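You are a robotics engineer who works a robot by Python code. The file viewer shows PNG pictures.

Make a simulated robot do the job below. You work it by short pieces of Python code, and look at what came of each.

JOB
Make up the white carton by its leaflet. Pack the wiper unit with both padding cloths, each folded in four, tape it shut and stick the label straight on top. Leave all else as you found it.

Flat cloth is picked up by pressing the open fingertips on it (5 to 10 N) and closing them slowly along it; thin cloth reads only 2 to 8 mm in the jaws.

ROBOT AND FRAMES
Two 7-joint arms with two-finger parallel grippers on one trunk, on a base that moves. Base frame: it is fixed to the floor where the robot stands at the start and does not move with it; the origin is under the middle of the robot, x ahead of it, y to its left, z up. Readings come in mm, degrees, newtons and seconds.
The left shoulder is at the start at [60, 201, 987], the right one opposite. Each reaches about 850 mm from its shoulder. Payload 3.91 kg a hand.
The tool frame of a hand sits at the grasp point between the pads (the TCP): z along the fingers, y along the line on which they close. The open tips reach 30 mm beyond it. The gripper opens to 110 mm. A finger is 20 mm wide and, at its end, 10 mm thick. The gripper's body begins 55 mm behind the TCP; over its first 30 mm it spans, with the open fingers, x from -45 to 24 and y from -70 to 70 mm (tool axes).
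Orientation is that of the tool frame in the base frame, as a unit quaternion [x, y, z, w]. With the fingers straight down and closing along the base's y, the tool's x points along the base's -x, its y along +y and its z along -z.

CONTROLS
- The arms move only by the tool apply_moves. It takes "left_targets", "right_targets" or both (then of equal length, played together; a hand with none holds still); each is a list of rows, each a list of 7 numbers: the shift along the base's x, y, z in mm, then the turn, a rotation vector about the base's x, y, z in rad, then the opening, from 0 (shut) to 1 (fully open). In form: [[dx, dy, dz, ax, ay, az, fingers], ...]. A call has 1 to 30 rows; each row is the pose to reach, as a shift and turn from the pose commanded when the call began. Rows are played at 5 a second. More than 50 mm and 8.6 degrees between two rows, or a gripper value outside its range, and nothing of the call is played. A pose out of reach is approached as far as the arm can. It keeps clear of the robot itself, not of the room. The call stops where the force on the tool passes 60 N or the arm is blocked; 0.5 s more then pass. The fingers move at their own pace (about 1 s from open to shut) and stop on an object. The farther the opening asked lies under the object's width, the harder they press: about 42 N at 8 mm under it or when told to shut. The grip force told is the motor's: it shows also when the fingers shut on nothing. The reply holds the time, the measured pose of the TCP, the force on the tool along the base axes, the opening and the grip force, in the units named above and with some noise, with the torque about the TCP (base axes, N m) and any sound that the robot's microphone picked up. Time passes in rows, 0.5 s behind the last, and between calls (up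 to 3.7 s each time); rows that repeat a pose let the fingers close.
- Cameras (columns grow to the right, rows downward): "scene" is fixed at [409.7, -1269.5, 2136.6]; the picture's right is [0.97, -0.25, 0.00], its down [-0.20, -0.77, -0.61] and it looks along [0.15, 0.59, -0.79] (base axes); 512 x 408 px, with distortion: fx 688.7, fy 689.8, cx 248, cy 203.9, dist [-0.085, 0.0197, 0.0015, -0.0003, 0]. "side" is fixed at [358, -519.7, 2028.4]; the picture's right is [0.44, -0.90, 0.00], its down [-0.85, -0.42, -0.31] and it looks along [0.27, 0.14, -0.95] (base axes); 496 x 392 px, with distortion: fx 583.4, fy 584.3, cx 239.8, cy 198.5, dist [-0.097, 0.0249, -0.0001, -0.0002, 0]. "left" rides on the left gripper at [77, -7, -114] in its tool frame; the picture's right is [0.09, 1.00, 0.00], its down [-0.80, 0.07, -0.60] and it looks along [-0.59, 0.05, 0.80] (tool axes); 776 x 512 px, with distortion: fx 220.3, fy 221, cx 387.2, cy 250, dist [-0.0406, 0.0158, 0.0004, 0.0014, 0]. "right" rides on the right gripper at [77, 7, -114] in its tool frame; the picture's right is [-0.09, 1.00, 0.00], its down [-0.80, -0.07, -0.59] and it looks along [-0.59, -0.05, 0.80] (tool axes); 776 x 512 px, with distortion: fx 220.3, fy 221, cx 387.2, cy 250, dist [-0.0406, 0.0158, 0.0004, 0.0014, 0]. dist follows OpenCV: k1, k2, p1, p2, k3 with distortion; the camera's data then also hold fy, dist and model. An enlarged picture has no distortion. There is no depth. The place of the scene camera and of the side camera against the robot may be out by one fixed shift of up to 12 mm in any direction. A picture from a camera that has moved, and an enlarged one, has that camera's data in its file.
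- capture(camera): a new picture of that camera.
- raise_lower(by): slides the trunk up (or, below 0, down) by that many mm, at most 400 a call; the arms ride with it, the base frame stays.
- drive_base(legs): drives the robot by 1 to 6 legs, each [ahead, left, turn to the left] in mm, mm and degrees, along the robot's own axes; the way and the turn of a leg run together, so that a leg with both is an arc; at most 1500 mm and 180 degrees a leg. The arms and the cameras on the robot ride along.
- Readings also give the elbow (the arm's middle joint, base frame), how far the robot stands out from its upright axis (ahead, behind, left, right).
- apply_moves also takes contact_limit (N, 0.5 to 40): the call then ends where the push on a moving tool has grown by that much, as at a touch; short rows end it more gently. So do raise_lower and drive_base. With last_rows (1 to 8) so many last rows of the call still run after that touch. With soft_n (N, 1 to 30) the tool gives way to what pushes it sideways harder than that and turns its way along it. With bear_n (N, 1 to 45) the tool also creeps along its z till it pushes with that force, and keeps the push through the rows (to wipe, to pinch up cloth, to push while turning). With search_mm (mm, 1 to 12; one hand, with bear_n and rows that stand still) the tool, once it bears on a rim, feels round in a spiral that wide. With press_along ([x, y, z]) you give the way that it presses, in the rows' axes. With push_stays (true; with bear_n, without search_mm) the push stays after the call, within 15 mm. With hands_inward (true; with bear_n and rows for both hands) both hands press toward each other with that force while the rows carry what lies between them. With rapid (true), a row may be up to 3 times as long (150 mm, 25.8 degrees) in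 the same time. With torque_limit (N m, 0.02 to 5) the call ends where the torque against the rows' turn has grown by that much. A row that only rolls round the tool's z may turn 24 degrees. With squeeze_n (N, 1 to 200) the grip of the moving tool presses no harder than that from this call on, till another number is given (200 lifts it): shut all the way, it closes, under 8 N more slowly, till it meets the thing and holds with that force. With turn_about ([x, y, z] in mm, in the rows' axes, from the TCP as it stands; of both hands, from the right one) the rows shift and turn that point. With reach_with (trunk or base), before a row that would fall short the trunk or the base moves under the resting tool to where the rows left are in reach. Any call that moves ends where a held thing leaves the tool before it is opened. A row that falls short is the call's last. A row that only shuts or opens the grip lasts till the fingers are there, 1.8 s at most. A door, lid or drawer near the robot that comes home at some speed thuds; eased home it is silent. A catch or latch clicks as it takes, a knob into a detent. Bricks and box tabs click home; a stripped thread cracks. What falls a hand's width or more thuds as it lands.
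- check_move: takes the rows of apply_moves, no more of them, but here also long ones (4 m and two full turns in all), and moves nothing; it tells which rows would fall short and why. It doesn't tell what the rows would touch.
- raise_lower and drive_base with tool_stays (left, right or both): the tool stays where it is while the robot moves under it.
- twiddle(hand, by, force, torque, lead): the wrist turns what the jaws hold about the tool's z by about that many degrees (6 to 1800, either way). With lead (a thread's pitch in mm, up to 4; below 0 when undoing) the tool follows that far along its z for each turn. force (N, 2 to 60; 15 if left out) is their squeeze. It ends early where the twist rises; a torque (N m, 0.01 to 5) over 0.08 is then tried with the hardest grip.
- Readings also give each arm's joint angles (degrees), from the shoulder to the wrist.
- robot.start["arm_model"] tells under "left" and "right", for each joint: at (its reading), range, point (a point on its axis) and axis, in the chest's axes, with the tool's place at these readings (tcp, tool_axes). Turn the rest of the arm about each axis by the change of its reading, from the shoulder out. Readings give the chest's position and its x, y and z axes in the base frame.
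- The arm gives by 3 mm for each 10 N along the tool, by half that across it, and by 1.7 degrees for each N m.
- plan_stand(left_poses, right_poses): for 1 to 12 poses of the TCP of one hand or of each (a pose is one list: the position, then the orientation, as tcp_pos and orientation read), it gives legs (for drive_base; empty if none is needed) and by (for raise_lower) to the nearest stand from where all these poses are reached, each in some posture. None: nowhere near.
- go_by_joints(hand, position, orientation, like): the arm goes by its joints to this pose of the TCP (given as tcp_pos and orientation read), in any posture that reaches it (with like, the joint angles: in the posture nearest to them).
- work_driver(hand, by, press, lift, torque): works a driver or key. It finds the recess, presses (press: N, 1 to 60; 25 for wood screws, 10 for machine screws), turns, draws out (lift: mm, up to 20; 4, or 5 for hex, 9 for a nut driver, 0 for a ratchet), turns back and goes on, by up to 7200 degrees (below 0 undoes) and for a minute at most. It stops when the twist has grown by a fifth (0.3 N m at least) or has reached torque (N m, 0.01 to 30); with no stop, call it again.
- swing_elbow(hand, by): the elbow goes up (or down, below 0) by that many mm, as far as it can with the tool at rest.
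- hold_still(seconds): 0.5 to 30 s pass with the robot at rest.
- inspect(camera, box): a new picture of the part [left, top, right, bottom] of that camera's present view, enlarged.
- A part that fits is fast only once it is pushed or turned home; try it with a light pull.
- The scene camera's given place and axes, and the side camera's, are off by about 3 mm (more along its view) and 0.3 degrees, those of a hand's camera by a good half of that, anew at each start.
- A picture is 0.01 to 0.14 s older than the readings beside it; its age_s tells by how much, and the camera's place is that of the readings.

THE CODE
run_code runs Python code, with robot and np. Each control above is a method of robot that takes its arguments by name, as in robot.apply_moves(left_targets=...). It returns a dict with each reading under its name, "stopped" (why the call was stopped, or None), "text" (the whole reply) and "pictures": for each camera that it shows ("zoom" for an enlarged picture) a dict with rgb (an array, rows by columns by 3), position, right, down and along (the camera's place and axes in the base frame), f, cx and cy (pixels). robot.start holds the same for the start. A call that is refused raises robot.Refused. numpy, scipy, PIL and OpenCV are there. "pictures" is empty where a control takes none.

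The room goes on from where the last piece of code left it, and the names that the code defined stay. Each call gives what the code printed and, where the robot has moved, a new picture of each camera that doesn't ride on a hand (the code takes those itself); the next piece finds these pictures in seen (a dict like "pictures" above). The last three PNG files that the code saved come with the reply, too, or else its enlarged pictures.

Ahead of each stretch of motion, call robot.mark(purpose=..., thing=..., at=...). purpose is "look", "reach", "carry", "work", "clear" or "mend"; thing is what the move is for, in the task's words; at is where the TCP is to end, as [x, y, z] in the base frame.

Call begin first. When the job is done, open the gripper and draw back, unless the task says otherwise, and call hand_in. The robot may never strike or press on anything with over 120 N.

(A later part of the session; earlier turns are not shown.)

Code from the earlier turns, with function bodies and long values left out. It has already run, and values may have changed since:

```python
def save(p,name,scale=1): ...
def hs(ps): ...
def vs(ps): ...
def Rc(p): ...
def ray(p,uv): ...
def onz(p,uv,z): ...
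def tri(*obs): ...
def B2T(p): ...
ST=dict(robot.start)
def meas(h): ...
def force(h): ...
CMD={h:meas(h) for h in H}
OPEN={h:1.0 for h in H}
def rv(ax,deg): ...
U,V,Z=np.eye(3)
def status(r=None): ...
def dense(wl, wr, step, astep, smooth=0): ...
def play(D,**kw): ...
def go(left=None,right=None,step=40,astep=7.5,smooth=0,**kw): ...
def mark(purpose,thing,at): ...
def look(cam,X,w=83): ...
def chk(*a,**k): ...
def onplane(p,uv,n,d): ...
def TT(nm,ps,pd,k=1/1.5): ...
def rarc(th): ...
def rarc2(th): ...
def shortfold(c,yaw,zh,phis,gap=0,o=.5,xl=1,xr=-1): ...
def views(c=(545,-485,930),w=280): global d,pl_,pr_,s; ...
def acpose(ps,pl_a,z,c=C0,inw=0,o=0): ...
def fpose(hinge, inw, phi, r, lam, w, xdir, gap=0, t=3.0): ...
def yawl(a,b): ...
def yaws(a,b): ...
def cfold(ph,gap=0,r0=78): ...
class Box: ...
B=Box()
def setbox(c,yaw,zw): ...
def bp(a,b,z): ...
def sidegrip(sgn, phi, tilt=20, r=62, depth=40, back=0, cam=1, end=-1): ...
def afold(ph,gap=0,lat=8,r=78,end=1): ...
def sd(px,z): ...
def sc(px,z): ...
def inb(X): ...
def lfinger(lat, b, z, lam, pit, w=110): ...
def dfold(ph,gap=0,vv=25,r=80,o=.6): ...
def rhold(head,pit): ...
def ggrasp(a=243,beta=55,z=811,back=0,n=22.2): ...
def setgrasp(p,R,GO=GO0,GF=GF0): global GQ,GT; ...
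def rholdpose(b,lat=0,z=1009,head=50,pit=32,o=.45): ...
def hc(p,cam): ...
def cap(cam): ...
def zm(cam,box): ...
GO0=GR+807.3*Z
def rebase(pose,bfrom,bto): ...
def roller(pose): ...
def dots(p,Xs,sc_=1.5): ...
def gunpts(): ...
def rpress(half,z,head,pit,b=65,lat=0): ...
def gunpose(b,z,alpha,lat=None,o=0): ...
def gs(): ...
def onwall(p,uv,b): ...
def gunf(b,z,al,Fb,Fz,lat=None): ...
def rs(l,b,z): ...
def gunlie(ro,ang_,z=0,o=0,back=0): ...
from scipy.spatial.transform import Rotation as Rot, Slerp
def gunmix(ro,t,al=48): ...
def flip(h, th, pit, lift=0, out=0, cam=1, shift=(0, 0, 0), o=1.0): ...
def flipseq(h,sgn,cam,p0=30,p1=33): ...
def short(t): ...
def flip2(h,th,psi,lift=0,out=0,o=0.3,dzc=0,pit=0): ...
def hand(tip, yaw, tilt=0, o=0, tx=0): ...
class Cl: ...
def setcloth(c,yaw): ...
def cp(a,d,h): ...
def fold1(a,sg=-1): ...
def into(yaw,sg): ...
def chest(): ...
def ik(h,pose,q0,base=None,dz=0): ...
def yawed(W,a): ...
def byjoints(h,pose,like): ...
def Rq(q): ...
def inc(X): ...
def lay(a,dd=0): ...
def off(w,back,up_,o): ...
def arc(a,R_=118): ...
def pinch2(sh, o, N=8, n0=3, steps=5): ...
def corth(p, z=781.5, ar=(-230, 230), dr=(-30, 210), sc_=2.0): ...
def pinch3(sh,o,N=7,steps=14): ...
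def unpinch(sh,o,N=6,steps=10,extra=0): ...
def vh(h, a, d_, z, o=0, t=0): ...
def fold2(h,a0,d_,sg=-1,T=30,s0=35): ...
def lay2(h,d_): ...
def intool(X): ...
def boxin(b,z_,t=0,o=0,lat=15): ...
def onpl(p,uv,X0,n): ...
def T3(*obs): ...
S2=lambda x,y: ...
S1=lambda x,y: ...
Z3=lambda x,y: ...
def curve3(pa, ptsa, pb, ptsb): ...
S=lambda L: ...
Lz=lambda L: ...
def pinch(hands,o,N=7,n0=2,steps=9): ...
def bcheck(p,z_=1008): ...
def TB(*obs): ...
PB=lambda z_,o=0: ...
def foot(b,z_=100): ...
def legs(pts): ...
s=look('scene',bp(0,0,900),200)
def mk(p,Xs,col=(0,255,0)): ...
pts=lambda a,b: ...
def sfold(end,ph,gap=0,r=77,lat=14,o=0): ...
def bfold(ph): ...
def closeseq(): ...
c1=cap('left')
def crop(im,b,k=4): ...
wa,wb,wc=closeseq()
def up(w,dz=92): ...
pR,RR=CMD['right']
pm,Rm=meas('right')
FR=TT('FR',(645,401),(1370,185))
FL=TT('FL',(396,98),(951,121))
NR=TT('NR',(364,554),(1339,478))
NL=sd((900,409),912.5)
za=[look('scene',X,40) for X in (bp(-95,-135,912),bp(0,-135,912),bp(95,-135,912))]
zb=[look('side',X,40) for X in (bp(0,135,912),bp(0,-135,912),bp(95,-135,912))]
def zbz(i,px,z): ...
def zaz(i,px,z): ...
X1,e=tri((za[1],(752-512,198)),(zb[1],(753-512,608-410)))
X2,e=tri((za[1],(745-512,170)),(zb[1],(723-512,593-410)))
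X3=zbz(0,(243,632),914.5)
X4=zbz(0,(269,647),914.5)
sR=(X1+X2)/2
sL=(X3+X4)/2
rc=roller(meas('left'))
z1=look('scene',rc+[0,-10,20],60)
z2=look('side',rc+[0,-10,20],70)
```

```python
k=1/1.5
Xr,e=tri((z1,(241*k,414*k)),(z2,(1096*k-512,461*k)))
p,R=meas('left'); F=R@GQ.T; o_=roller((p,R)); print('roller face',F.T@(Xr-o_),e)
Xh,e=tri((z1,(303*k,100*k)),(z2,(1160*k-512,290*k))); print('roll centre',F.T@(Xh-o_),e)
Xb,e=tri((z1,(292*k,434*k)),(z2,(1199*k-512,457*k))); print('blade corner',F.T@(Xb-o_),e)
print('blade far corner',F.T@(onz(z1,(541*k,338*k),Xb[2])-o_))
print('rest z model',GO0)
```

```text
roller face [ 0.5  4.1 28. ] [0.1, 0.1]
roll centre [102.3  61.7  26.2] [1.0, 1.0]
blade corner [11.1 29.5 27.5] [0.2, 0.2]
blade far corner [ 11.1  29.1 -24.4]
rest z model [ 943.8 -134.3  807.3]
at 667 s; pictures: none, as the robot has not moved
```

```python
ZTOP=915.0; T_=ZTOP; GT=np.array([245.5,31.0,3.7]); GL=2.0; GY=1.6
Lpath=[gunpose(200,T_+53,84,lat=55),gunpose(0,T_+53,84,lat=66),gunpose(-140,T_+43,82,lat=45),gunpose(-182,T_-4,88,lat=10),gunpose(-166,T_-55,97)]
D=dense(Lpath,None,40,7,smooth=2)
t=chk(D['left']+[gunpose(-140,T_-55,98),gunpose(-140,T_-5,97),gunpose(-130,T_+10,92),gunpose(-72,T_+6,86)],None); print(t[:300],B2T(ST['right_elbow']))
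print(np.round([inb(roller(x)) for x in D['left']]).tolist())
if t.startswith('every'):
    mark('carry','tape gun to the right end wall',Lpath[-1][0])
    play(D); gs(); 
    rc=roller(meas('left'))
    z1=look('scene',rc+[0,0,20],60); z2=look('side',rc+[0,0,20],70); save(hs([dots(z1,gunpts()),dots(z2,gunpts())]),'a.png')
```

```text
every row is in reach [ 288.9 -658.  1320. ]
[[28.0, 254.0, 962.0], [43.0, 224.0, 965.0], [53.0, 191.0, 967.0], [58.0, 152.0, 968.0], [60.0, 112.0, 968.0], [62.0, 73.0, 968.0], [64.0, 33.0, 968.0], [63.0, -7.0, 967.0], [59.0, -49.0, 964.0], [52.0, -91.0, 962.0], [44.0, -131.0, 955.0], [32.0, -155.0, 940.0], [18.0, -172.0, 918.0], [8.0, -174.0, 890.0], [2.0, -166.0, 860.0]]
>> None | left joints allow a turn about the tool's z of: [240.0, -90.0]
roller [   1.1 -168.1  860.2] alpha 97.0 F(lat,b,z) [0.  0.1 2.6] M [-0.06, 0.12, -0.02] w 22.1 | right F [ 1.6 -0.4 20.3] [-13.9  47.5 938.3]
at 670 s; pictures: scene, side, a.png
```

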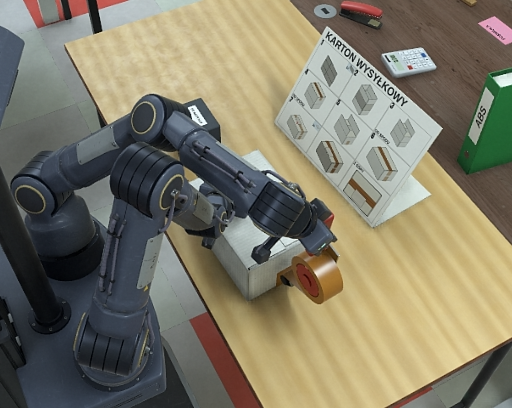

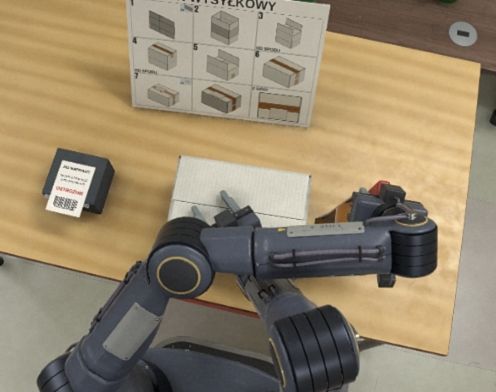

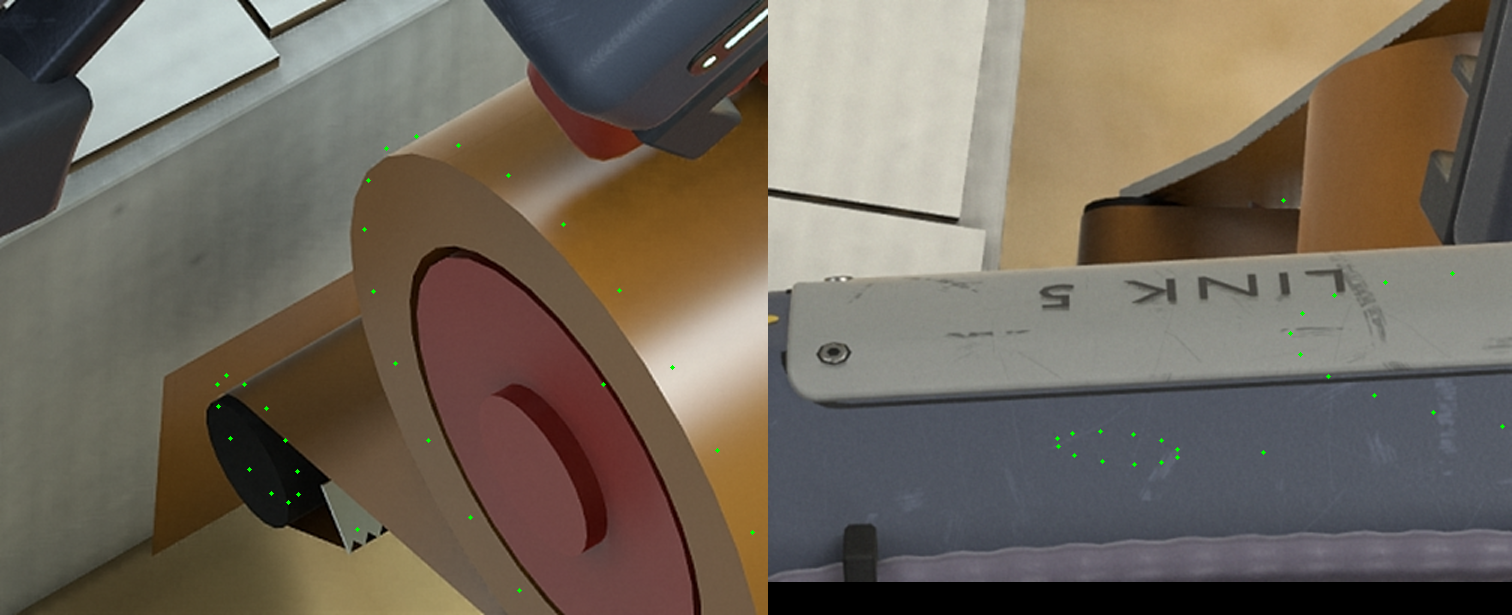

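```python
print('roller front',inb(onz(z2,(1080*k-512,235*k),858)),'far end',inb(onz(z2,(1120*k-512,200*k),868)))
print('tip z', inb(onz(z1,(247*k,461*k),858)))
mark('work','tape: stick its end on the end wall',gunf(-149.9,T_-55,98,-5.5,0)[0])
print(inb(roller(gunf(-149.9,T_-55,98,-5.5,0))))
go([gunpose(-152,T_-55,97.5),gunpose(-140,T_-55,98.5),gunpose(-140,T_-55,98.5)],step=7); gs()
z1=look('scene',bp(0,-145,870),70)
```

```text
roller front [  17.3 -156.9  858. ] far end [  22.6 -162.9  868. ]
tip z [ -28.  -170.5  858. ]
[   2.  -138.2  862.5]
>> None | left joints allow a turn about the tool's z of: [240.0, -100.0]
roller [   1.  -149.2  859.3] alpha 97.2 F(lat,b,z) [ 0.4 -2.6  0.5] M [-0.7, 0.03, -0.06] w 21.9 | right F [ 1.3 -0.1 20.5] [-13.9  47.4 938.3]
at 671 s; pictures: scene, side, 1773_zoom.png
```

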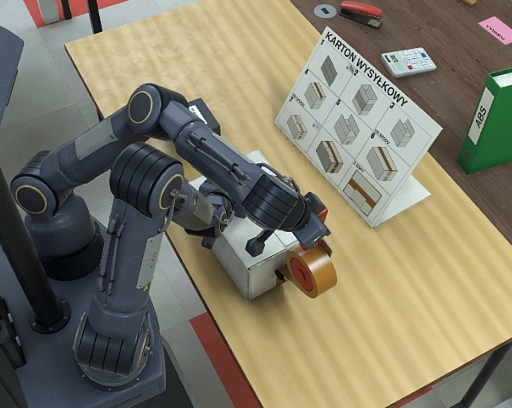

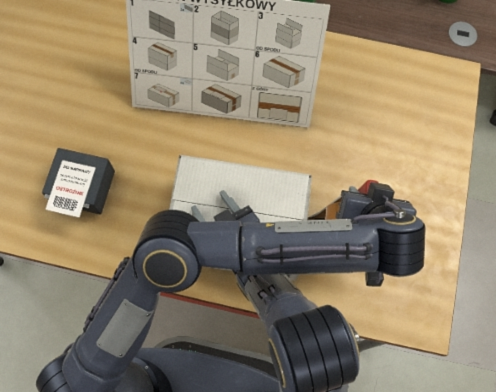

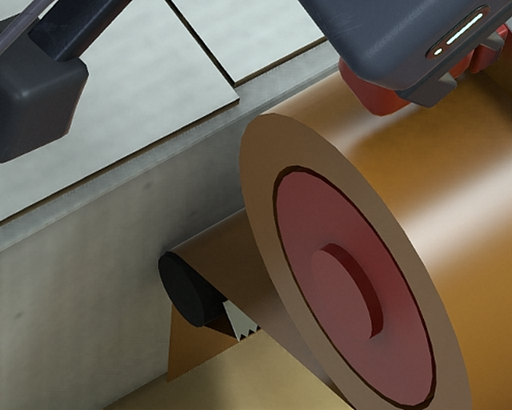

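```python
go([gunpose(-132.5,T_-55,99)]*2,step=8); gs()
f=force('left')@B.ev
if -7<f<-5:
    mark('work','tape up the end wall',gunpose(-133,T_-12,98)[0])
    go([gunpose(-133,T_-12,98)],step=8); gs()
z1=look('scene',bp(0,-145,885),70); save(z1,'a.png',1.5)
```

```text
>> None | left joints allow a turn about the tool's z of: [240.0, -100.0] / heard: rip
roller [   1.1 -149.   858.5] alpha 96.3 F(lat,b,z) [ 0.2 -5.4  0.5] M [-1.4, -0.06, -0.1] w 21.9 | right F [ 1.4 -0.2 20.4] [-13.9  47.  938.3]
>> None | left joints allow a turn about the tool's z of: [240.0, -100.0] / heard: rip
roller [   0.4 -148.4  901.2] alpha 95.8 F(lat,b,z) [ 0.1 -5.5 -0.5] M [-1.41, 0.01, -0.08] w 21.9 | right F [ 1.3 -0.3 20.6] [-13.9  47.3 938.3]
at 673 s; pictures: scene, side, a.png
```

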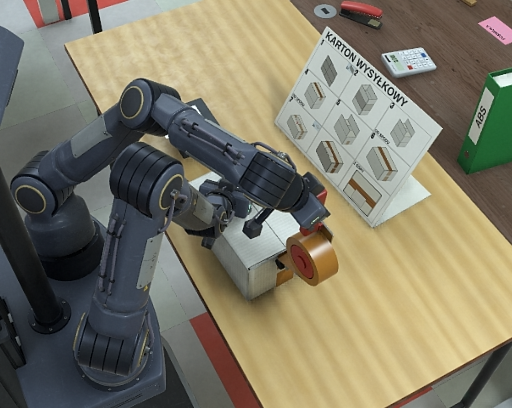

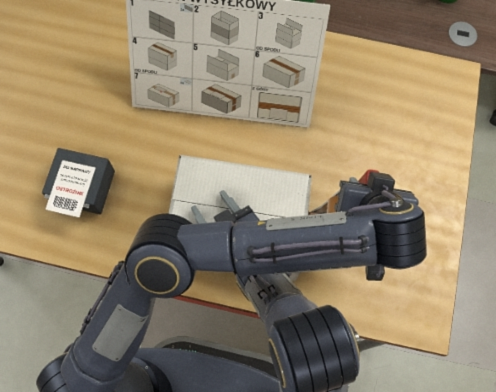

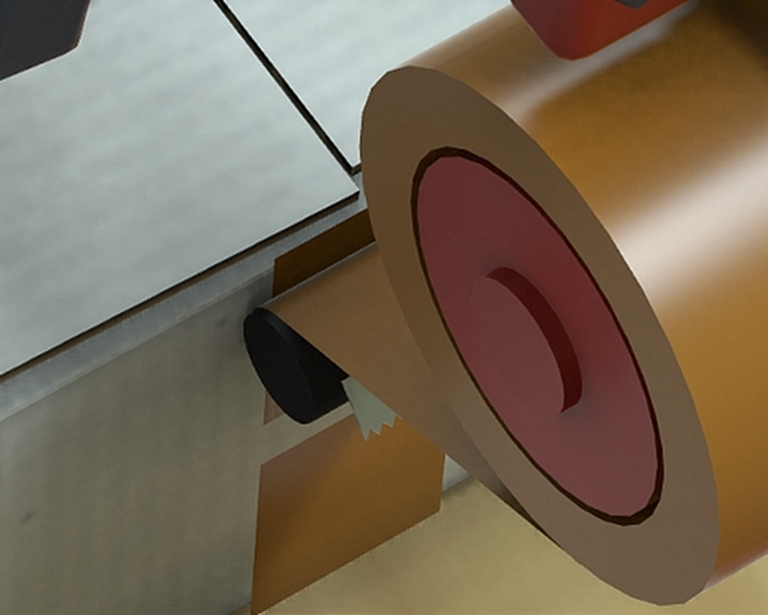

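```python
print('tab end',onwall(z1,(263*k,425*k),-138.6))
P=[gunpose(-133,T_-1.3,96.5),gunpose(-132,T_+3.7,94),gunpose(-127,T_+6,92),gunpose(-118,T_+5.7,90.5),gunpose(-100,T_+5.3,89),gunpose(-76,T_+5.3,87)]
t=chk(P,None); print(t[:200])
if t.startswith('every'):
    mark('work','tape over the edge and along the top seam',P[-1][0])
    go(P[:4],step=6,smooth=1); gs()
    go(P[4:],step=12,smooth=1); gs()
a=look('scene',bp(0,-120,905),100); save(a,'a.png',1.5)
```

```text
tab end [ -23.2 -138.6  852. ]
every row is in reach
>> None | left joints allow a turn about the tool's z of: [240.0, -100.0] / heard: rip
roller [   1.7 -141.4  923.5] alpha 86.7 F(lat,b,z) [ 1.  -9.   7.1] M [-2.05, -0.2, -0.05] w 22.1 | right F [ 1.1 -0.4 22.4] [-13.8  47.5 938.1]
>> None | left joints allow a turn about the tool's z of: [250.0, -90.0]
roller [  3.5 -89.  930.7] alpha 84.3 F(lat,b,z) [ 0.7 -0.7 20.5] M [-0.89, 0.11, -0.13] w 24.6 | right F [ 1.4 -0.4 21.8] [-14.6  48.9 938.1]
at 677 s; pictures: scene, side, a.png
```

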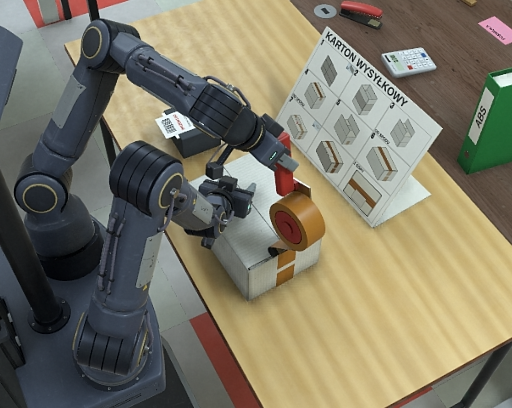

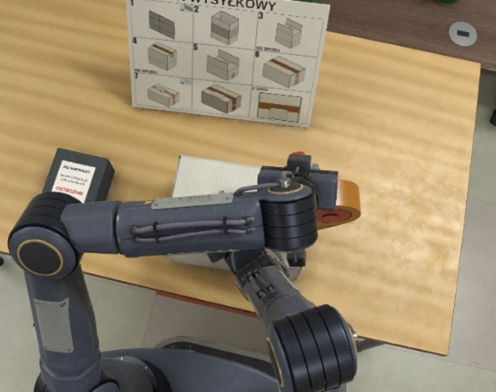

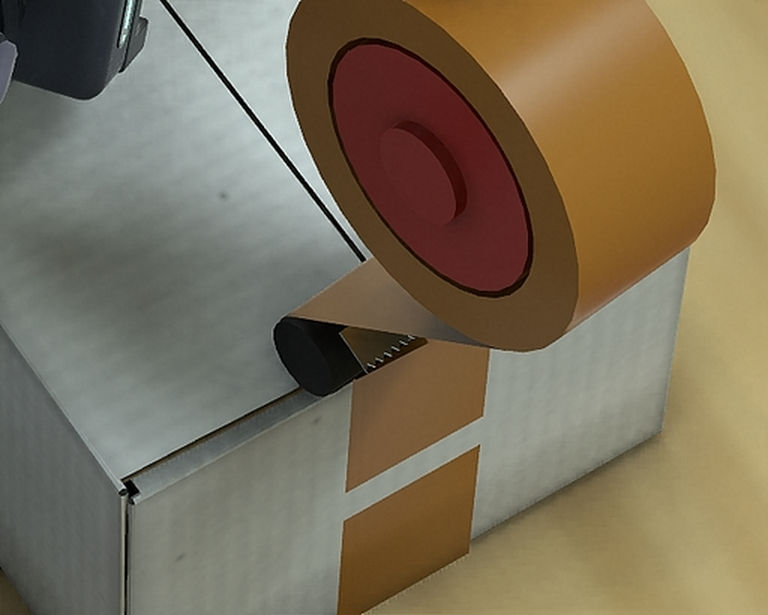

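```python
z1=look('scene',bp(0,-115,930),70); z2=look('side',bp(0,-130,960),80); c2=cap('left')
save(hs([dots(z1,gunpts()),dots(z2,gunpts())]),'a.png')
save(hs([crop(c1['rgb'],(280,0,500,290),3),crop(c2['rgb'],(280,0,500,290),3)]),'b.png')
print('NR',inb(onz(a,(123*k,490*k),912.3)),'tab',onwall(a,(346*k,491*k),-138.6),onwall(a,(484*k,416*k),-137.2),onwall(a,(343*k,520*k),-138.6))
status()
```

```text
NR [ -96.5 -136.9  912.3] tab [ -22.9 -138.6  852.7] [  25.5 -137.2  851. ] [ -23.3 -138.6  837.5]
left: p[ 560.4 -602.7 1178. ] z[0.59, -0.03, -0.81] x[-0.8, -0.14, -0.58] w 24.6 g 41.5 F[ 0.8 -0.7 16.6] M[-0.89, 0.11, -0.13] q[-20, 40, 56, 76, -72, 88, 80] err [-2.8 -1.7 10.9] 2.9
right: p[ 540.2 -459.1  938.1] z[0.64, 0.58, -0.51] x[-0.37, -0.34, -0.86] w 52.9 g 0.0 F[ 1.5 -0.3 21.8] M[0.32, -0.18, 0.15] q[-51, 39, -25, 127, -19, -33, 8] err [-0.4 -0.2 -0.2] 0.4
base [  94.  -524.    -0.2] chest z 1016.4 t 677.2
at 677 s; pictures: a.png, b.png
```

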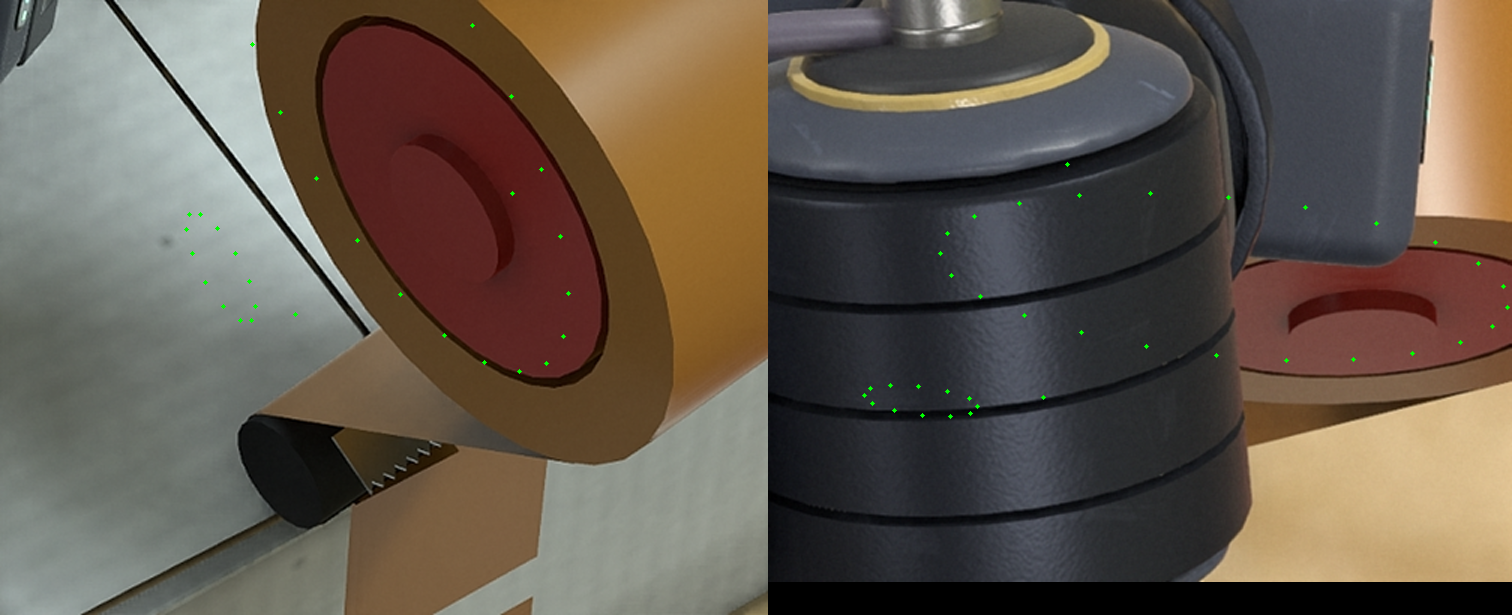

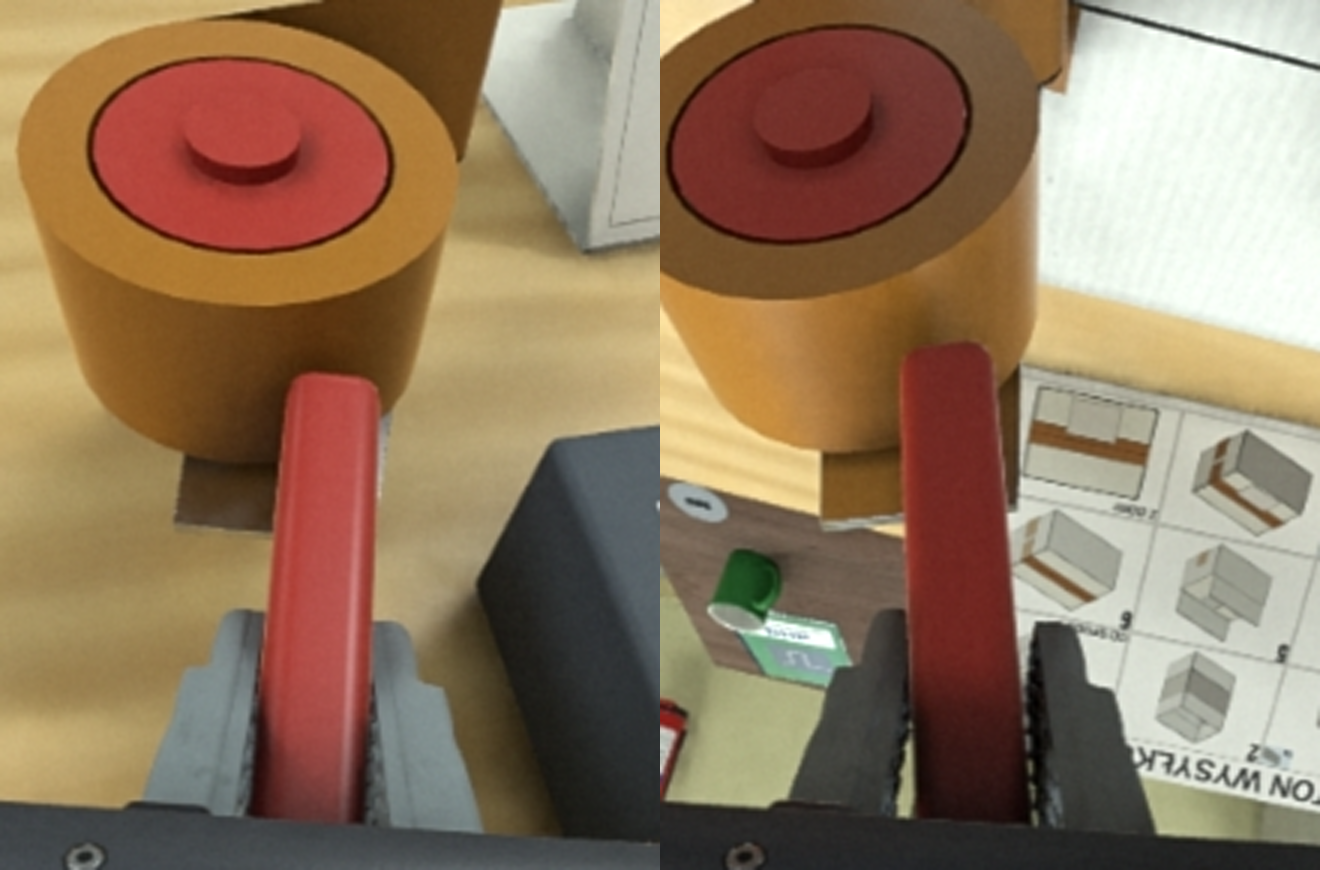

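```python
from scipy.optimize import least_squares
def gunframe(pose): 
    p,R=pose; return roller((p,R)),R@GQ.T
# reference: picture c1 (gun seated), pose then
pc1=(np.array([555.7,5.6,866.2]),None)
def camtool(c):
    return np.array(c['position']),np.stack([c['right'],c['down'],c['along']],1)
print({k_:(v if k_!='rgb' else None) for k_,v in c1.items()})
print('roller face',inb(onz(z1,(283*k,470*k),927)),'hub',TB((z1,(446*k,212*k)),(z2,(1362*k-512,330*k)),(c2,(280+153/3,108/3))))
print('blade',[inb(onz(z1,(371*k,493*k),z_)) for z_ in (940,944)])
```

```text
{'position': array([510.7,  23.9, 995.9]), 'right': array([-0.2, -1. ,  0.1]), 'down': array([-0.9,  0.2, -0.3]), 'along': array([ 0.3, -0.1, -0.9]), 'f': 220.3, 'cx': 387.2, 'cy': 250.0, 'fy': 221.0, 'dist': array([-0.,  0.,  0.,  0.,  0.]), 'model': 'radial', 'age_s': 0.109, 'rgb': None}
roller face [ -36.3 -134.   927. ] hub ([-24.8, -163.9, 1037.0], [1.3, 4.0, 3.3])
blade [array([ -29.9, -154.1,  940. ]), array([ -31.5, -156.2,  944. ])]
at 677 s; pictures: none, as the robot has not moved
```

```python
def camframe(c): return np.array(c['position']),Rc(c).T
# hand pose at c1 from the camera pose (rigid on the hand)
Pc2,Qc2=camframe(c2); p2,R2=meas('left'); Pc1,Qc1=camframe(c1)
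R1_=Qc1@Qc2.T@R2; p1_=Pc1+Qc1@Qc2.T@(p2-Pc2); o1,F1=gunframe((p1_,R1_)); print(p1_)
def g1pt(px,w): X=onplane(c1,(280+px[0]/3,px[1]/3),F1[:,2],o1@F1[:,2]+w); return F1.T@(X-o1)
HUB=g1pt((243,133),30.5); HF=g1pt((333,376),17); PC=g1pt((175,526),-27); print(HUB,HF,PC)
def raydist(c,uv,X):
    o,v=ray(c,uv); v=v/np.linalg.norm(v); r=X-o; return r-(r@v)*v
o2,F2=gunframe((p2,R2))
obs=[(c2,(280+153/3,108/3),HUB),(c2,(280+287/3,345/3),HF),(c2,(280+162/3,531/3),PC),(z1,(283*k,470*k),np.array([0,0,27.5])),(z1,(371*k,493*k),np.array([11.3,26,26])),(z1,(446*k,212*k),np.array([104,61,30.5])),(z2,(1362*k-512,332*k),np.array([104,61,30.5]))]
def pose_(x): 
    Q=Rot.from_rotvec(x[3:]).as_matrix(); return p2+F2@(Q@(-GT)+x[:3]),F2@Q
def res(x):
    o,F=pose_(x); return np.concatenate([raydist(c,uv,o+F@P) for c,uv,P in obs])
sol=least_squares(res,np.zeros(6)); print(sol.x[:3],np.degrees(sol.x[3:]),np.linalg.norm(res(sol.x).reshape(-1,3),axis=1))
o,F=pose_(sol.x); print('roller',inb(o),'axes in box',np.round(np.stack([B.eu,B.ev,Z])@F,3).tolist())
z3=zm('left',[340,0,480,92]); save(z3,'a.png',1.5); z4=look('scene',o,35); save(z4,'b.png',1.5)
```

```text
[556.3   4.7 866.9]
[106.8  57.9  30.5] [166.2  31.8  17. ] [178.7  72.2 -27. ]
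[-9.2 -2.8 -3.3] [-6.8  3.7 -9.8] [2.9 1.4 1.9 0.7 0.7 1.5 2.9]
roller [  -9.2 -130.6  924.1] axes in box [[0.031, 0.148, -0.989], [0.272, -0.953, -0.134], [0.962, 0.265, 0.069]]
at 677 s; pictures: a.png, b.png
```

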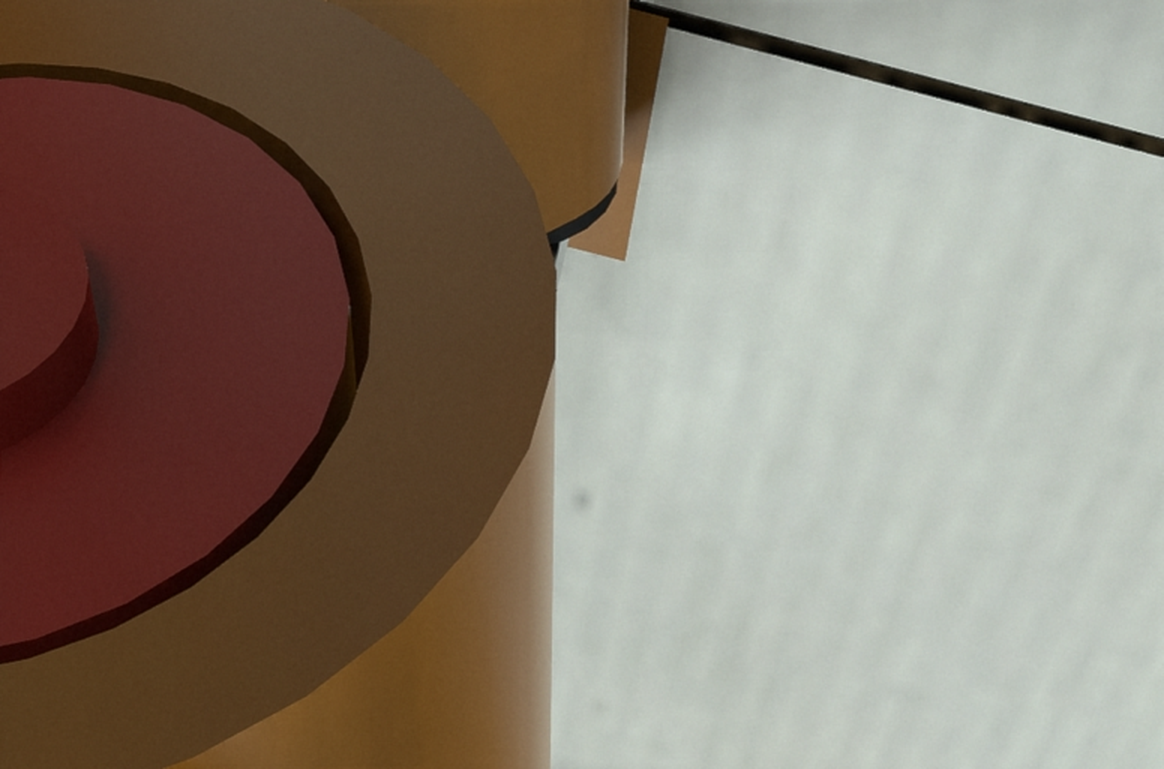

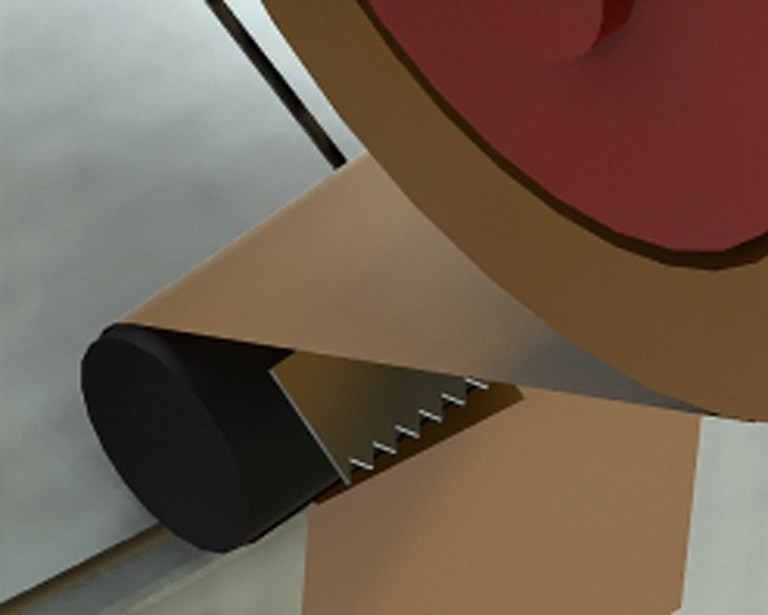

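```python
print('tape corner on top',inb(onz(z3,(626*k,260*k),915)),inb(onz(z3,(667*k,18*k),915)))
RO=o.copy(); pm,Rm=meas('left')
def aboutroller(da,dl=0,db=0,dz=-5.3):
    Q=rv(B.eu,da); return RO+Q@(pm-RO)+dl*B.eu+(1.5+db)*B.ev+dz*Z,Q@Rm,0
def alpha_(pose): F=pose[1]@GQ.T; return np.degrees(np.arctan2(F[2,0],F[:,0]@B.ev))
W=[aboutroller(2,2,0,-6.5),aboutroller(5,3,0,-5.5),aboutroller(8,4,0,-5.3)]
print([round(alpha_(x),1) for x in W],[inb(x[0]) for x in W])
t=chk(W+[aboutroller(12,4),aboutroller(15,4)],None); print(t[:300])
```

```text
tape corner on top [  21.6 -100.5  915. ] [  -2.3 -100.8  915. ]
[np.float64(86.3), np.float64(89.3), np.float64(92.3)] [array([  -2.1, -103.1, 1172.6]), array([  -1.1, -116.4, 1174.6]), array([  -0.1, -129.8, 1175.1])]
every row is in reach
at 677 s; pictures: scene, side
```

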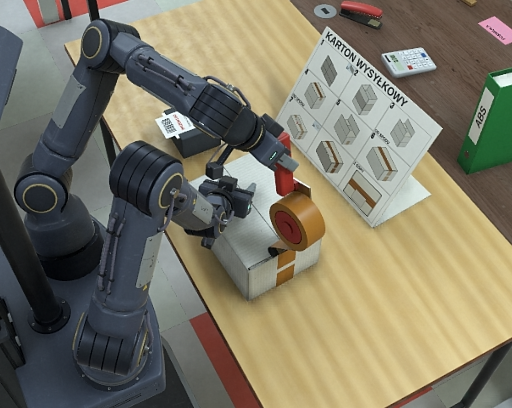

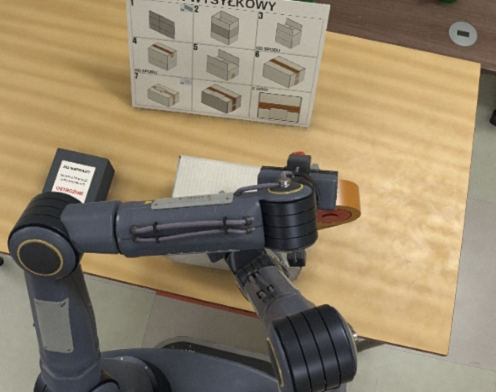

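```python
mark('mend','tape gun: seat its handle in the jaws again',W[-1][0])
play({'left':[aboutroller(2,1,0,-7),aboutroller(3.5,2,0,-6),aboutroller(5,3,0,-5.5),aboutroller(6.5,3.5,0,-5.3),aboutroller(8,4,0,-5.3),aboutroller(8,4,0,-5.3)]}); gs()
def gunview():
    global z1,z2,c2
    z1=look('scene',roller(meas('left'))+[0,-15,15],70); c2=cap('left')
    save(hs([dots(z1,gunpts()),crop(c2['rgb'],(280,0,500,205),3)]),'a.png')
gunview()
```

```text
>> None | left joints allow a turn about the tool's z of: [240.0, -100.0] / heard: rip
roller [  8.2 -88.1 931. ] alpha 92.5 F(lat,b,z) [0.3 0.4 0. ] M [0.05, 0.14, -0.02] w 21.9 | right F [ 1.3 -0.5 23.1] [-13.6  48.4 938.1]
at 679 s; pictures: scene, side, a.png
```

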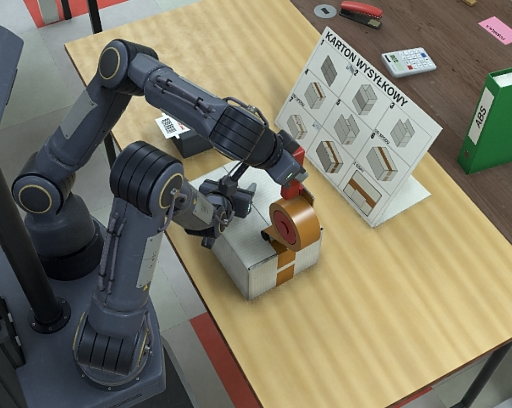

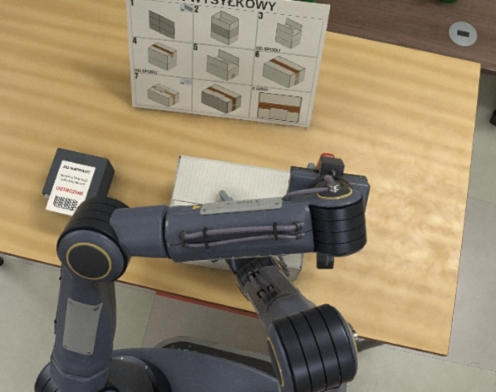

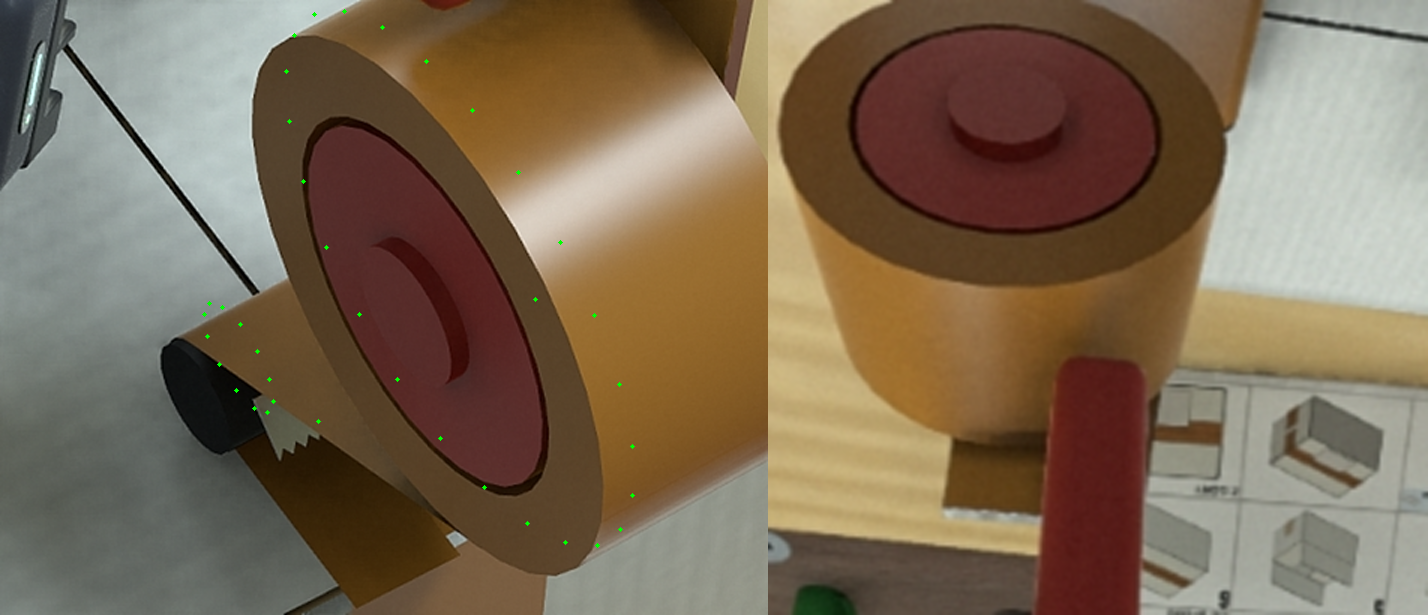

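```python
p2,R2=meas('left'); o2,F2=gunframe((p2,R2))
def cp(px): return (280+(px[0]-768)/3,px[1]/3)
obs=[(c2,cp((1007,104)),HUB),(c2,cp((1101,360)),HF),(c2,cp((943,516)),PC),(z1,(196*k,396*k),np.array([0,0,27.5])),(z1,(280*k,460*k),np.array([11.3,26,26])),(z1,(404*k,316*k),np.array([105,60,30.5]))]
sol=least_squares(res,np.zeros(6)); print(sol.x[:3],np.degrees(sol.x[3:]),np.linalg.norm(res(sol.x).reshape(-1,3),axis=1))
o,F=pose_(sol.x); print('roller',inb(o),'axes in box',np.round(np.stack([B.eu,B.ev,Z])@F,3).tolist())
# constrained: handle flat in the jaws -> only shift along a,w and turn about n
def pose3(x): return pose_(np.array([x[0],x[3],x[1],0,x[2],0]))
def res3(x):
    o,F=pose3(x); return np.concatenate([raydist(c,uv,o+F@P) for c,uv,P in obs])
sol3=least_squares(res3,np.zeros(4)); print(sol3.x[[0,3,1]],np.degrees(sol3.x[2]),np.linalg.norm(res3(sol3.x).reshape(-1,3),axis=1))
o,F=pose3(sol3.x); print('roller',inb(o),'axes in box',np.round(np.stack([B.eu,B.ev,Z])@F,3).tolist())
for z_ in (927,929,931): print(inb(onz(z1,(196*k,396*k),z_)))
print('tape near edge',inb(onz(z1,(357*k,607*k),915)),inb(onz(z1,(237*k,451*k),915)),'seam',inb(onz(z1,(255*k,290*k),915)),inb(onz(z1,(70*k,50*k),915)))
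```

```text
[-1.8 -0.8 -0.8] [-0.3  2.6 -0.8] [0.6 0.2 0.8 0.5 0.6 0.8]
roller [ -2.2 -90.9 928.6] axes in box [[0.024, 0.035, -0.999], [-0.029, -0.999, -0.036], [0.999, -0.03, 0.023]]
[-3.5  1.  -3. ] 2.9830498659313736 [0.3 0.9 1.9 0.7 1.1 0.6]
roller [ -1.5 -89.3 927.4] axes in box [[0.031, 0.03, -0.999], [-0.043, -0.999, -0.031], [0.999, -0.044, 0.03]]
[-28.3 -90.2 927. ]
[-29.1 -91.3 929. ]
[-29.9 -92.5 931. ]
tape near edge [ -23.7 -141.2  915. ] [-23.8 -98.5 915. ] seam [  0.  -67.7 915. ] [  0.3   2.6 915. ]
at 679 s; pictures: none, as the robot has not moved
```

```python
o,F=pose_(sol.x); GT_old,GQ_old=GT.copy(),GQ.copy()
setgrasp(p2,R2,GO=o+0.5*B.ev-0.5*Z,GF=F); GL=0.5; GY=1.4; print(GT)
ZR=T_+12
P=[gunf(-89,ZR,90,-0.5,8),gunf(-86,ZR,88,-1,11),gunf(-78,ZR,86,-1.3,12)]
t=chk(P,None); print(t[:200],[inb(x[0]) for x in P])
mark('work','tape along the top seam',P[-1][0])
go(P,step=10,astep=2.5,smooth=1); gs(); gunview()
```

```text
[247.8  32.3   4.7]
every row is in reach [array([  -3.4, -121.2, 1171.3]), array([  -3.6, -109.3, 1171. ]), array([  -3.8,  -92.4, 1171.3])]
>> None | left joints allow a turn about the tool's z of: [250.0, -90.0] / heard: rip
roller [ -1.4 -77.4 927.2] alpha 86.0 F(lat,b,z) [ 0.3 -1.3 12.6] M [-0.02, 0.24, 0.01] w 21.9 | right F [ 1.4 -0.3 22.1] [-14.2  48.8 938.1]
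at 680 s; pictures: scene, side, a.png
```

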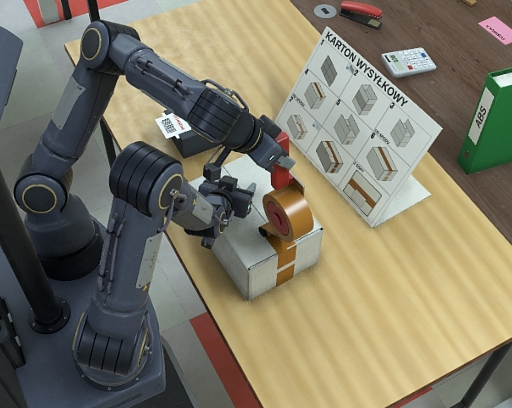

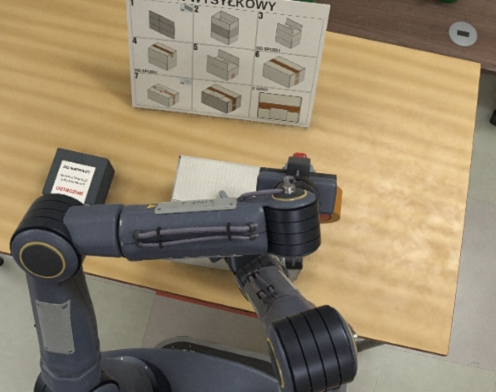

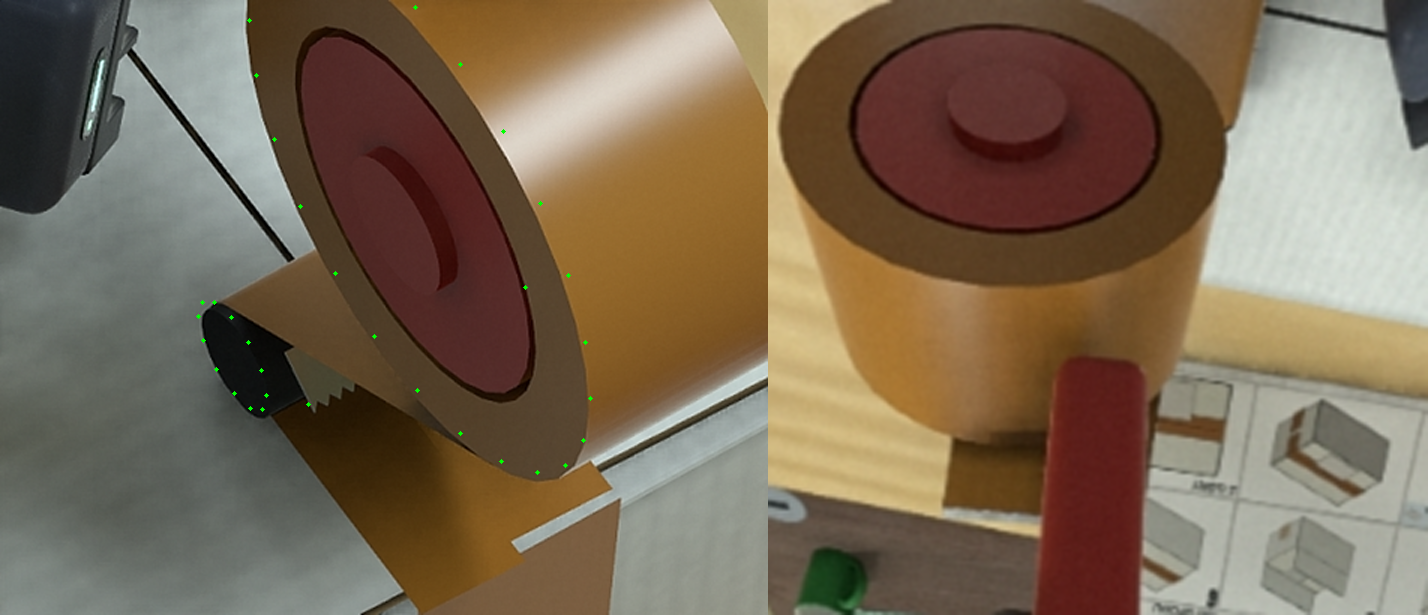

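```python
p0,R0=meas('right'); o0=OPEN['right']; R1=wc[-1][1]
CMD['right']=(p0-0.42*force('right')[2]*Z,R1)
def rs(l,b,z): return (p0+l*B.eu+b*B.ev+z*Z,R1,o0)
GL=1.5
WL=[gunf(-76,ZR,86,-1.5,14),gunf(-72,ZR,86,-1.5,14),gunf(0,ZR,80,-1.5,13),gunf(60,ZR,70,-1.5,12),gunf(98,ZR,59,-1.3,11),gunf(110,ZR,55,-1.2,10)]
WR=[rs(-15,0,8),rs(-75,0,17),rs(-85,-35,17),rs(-75,-85,15),rs(-22,-100,12),rs(0,-100,3.5)]
t=chk(WL,WR); print(t[:300])
if t.startswith('every'):
    mark('work','tape along the top seam',WL[-1][0])
    go(WL[:3],WR[:3],step=20,astep=4,smooth=2); gs(); status()
    views((558,-507,915),200)
```

```text
every row is in reach
>> None | left joints allow a turn about the tool's z of: [250.0, -100.0] / right joints allow a turn about the tool's z of: [310.0, -130.0] / heard: rip
roller [  0.6  -0.4 927.4] alpha 79.9 F(lat,b,z) [ 1.  -1.1 15.7] M [-0.35, 0.25, -0.03] w 21.9 | right F [ 1.5 -0.2  0.2] [-98.8  13.6 954.4]
left: p[ 552.5 -496.3 1177. ] z[0.62, -0.08, -0.78] x[-0.78, -0.17, -0.6] w 21.9 g 41.9 F[ 1.1 -1.1 11.8] M[-0.35, 0.25, -0.03] q[4, 22, 64, 93, -62, 74, 75] err [-1.4 -0.9  6. ] 0.7
right: p[ 458.6 -500.   954.4] z[0.62, 0.57, -0.53] x[-0.39, -0.36, -0.85] w 52.9 g 0.0 F[ 1.5 -0.1  0.2] M[-0.0, 0.12, 0.15] q[-61, 26, -30, 143, -12, -32, 2] err [ 0.4 -0.2 -0.7] 0.3
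base [  94.1 -524.2   -0.2] chest z 1015.6 t 683.5
at 684 s; pictures: scene, side, a.png, b.png
```

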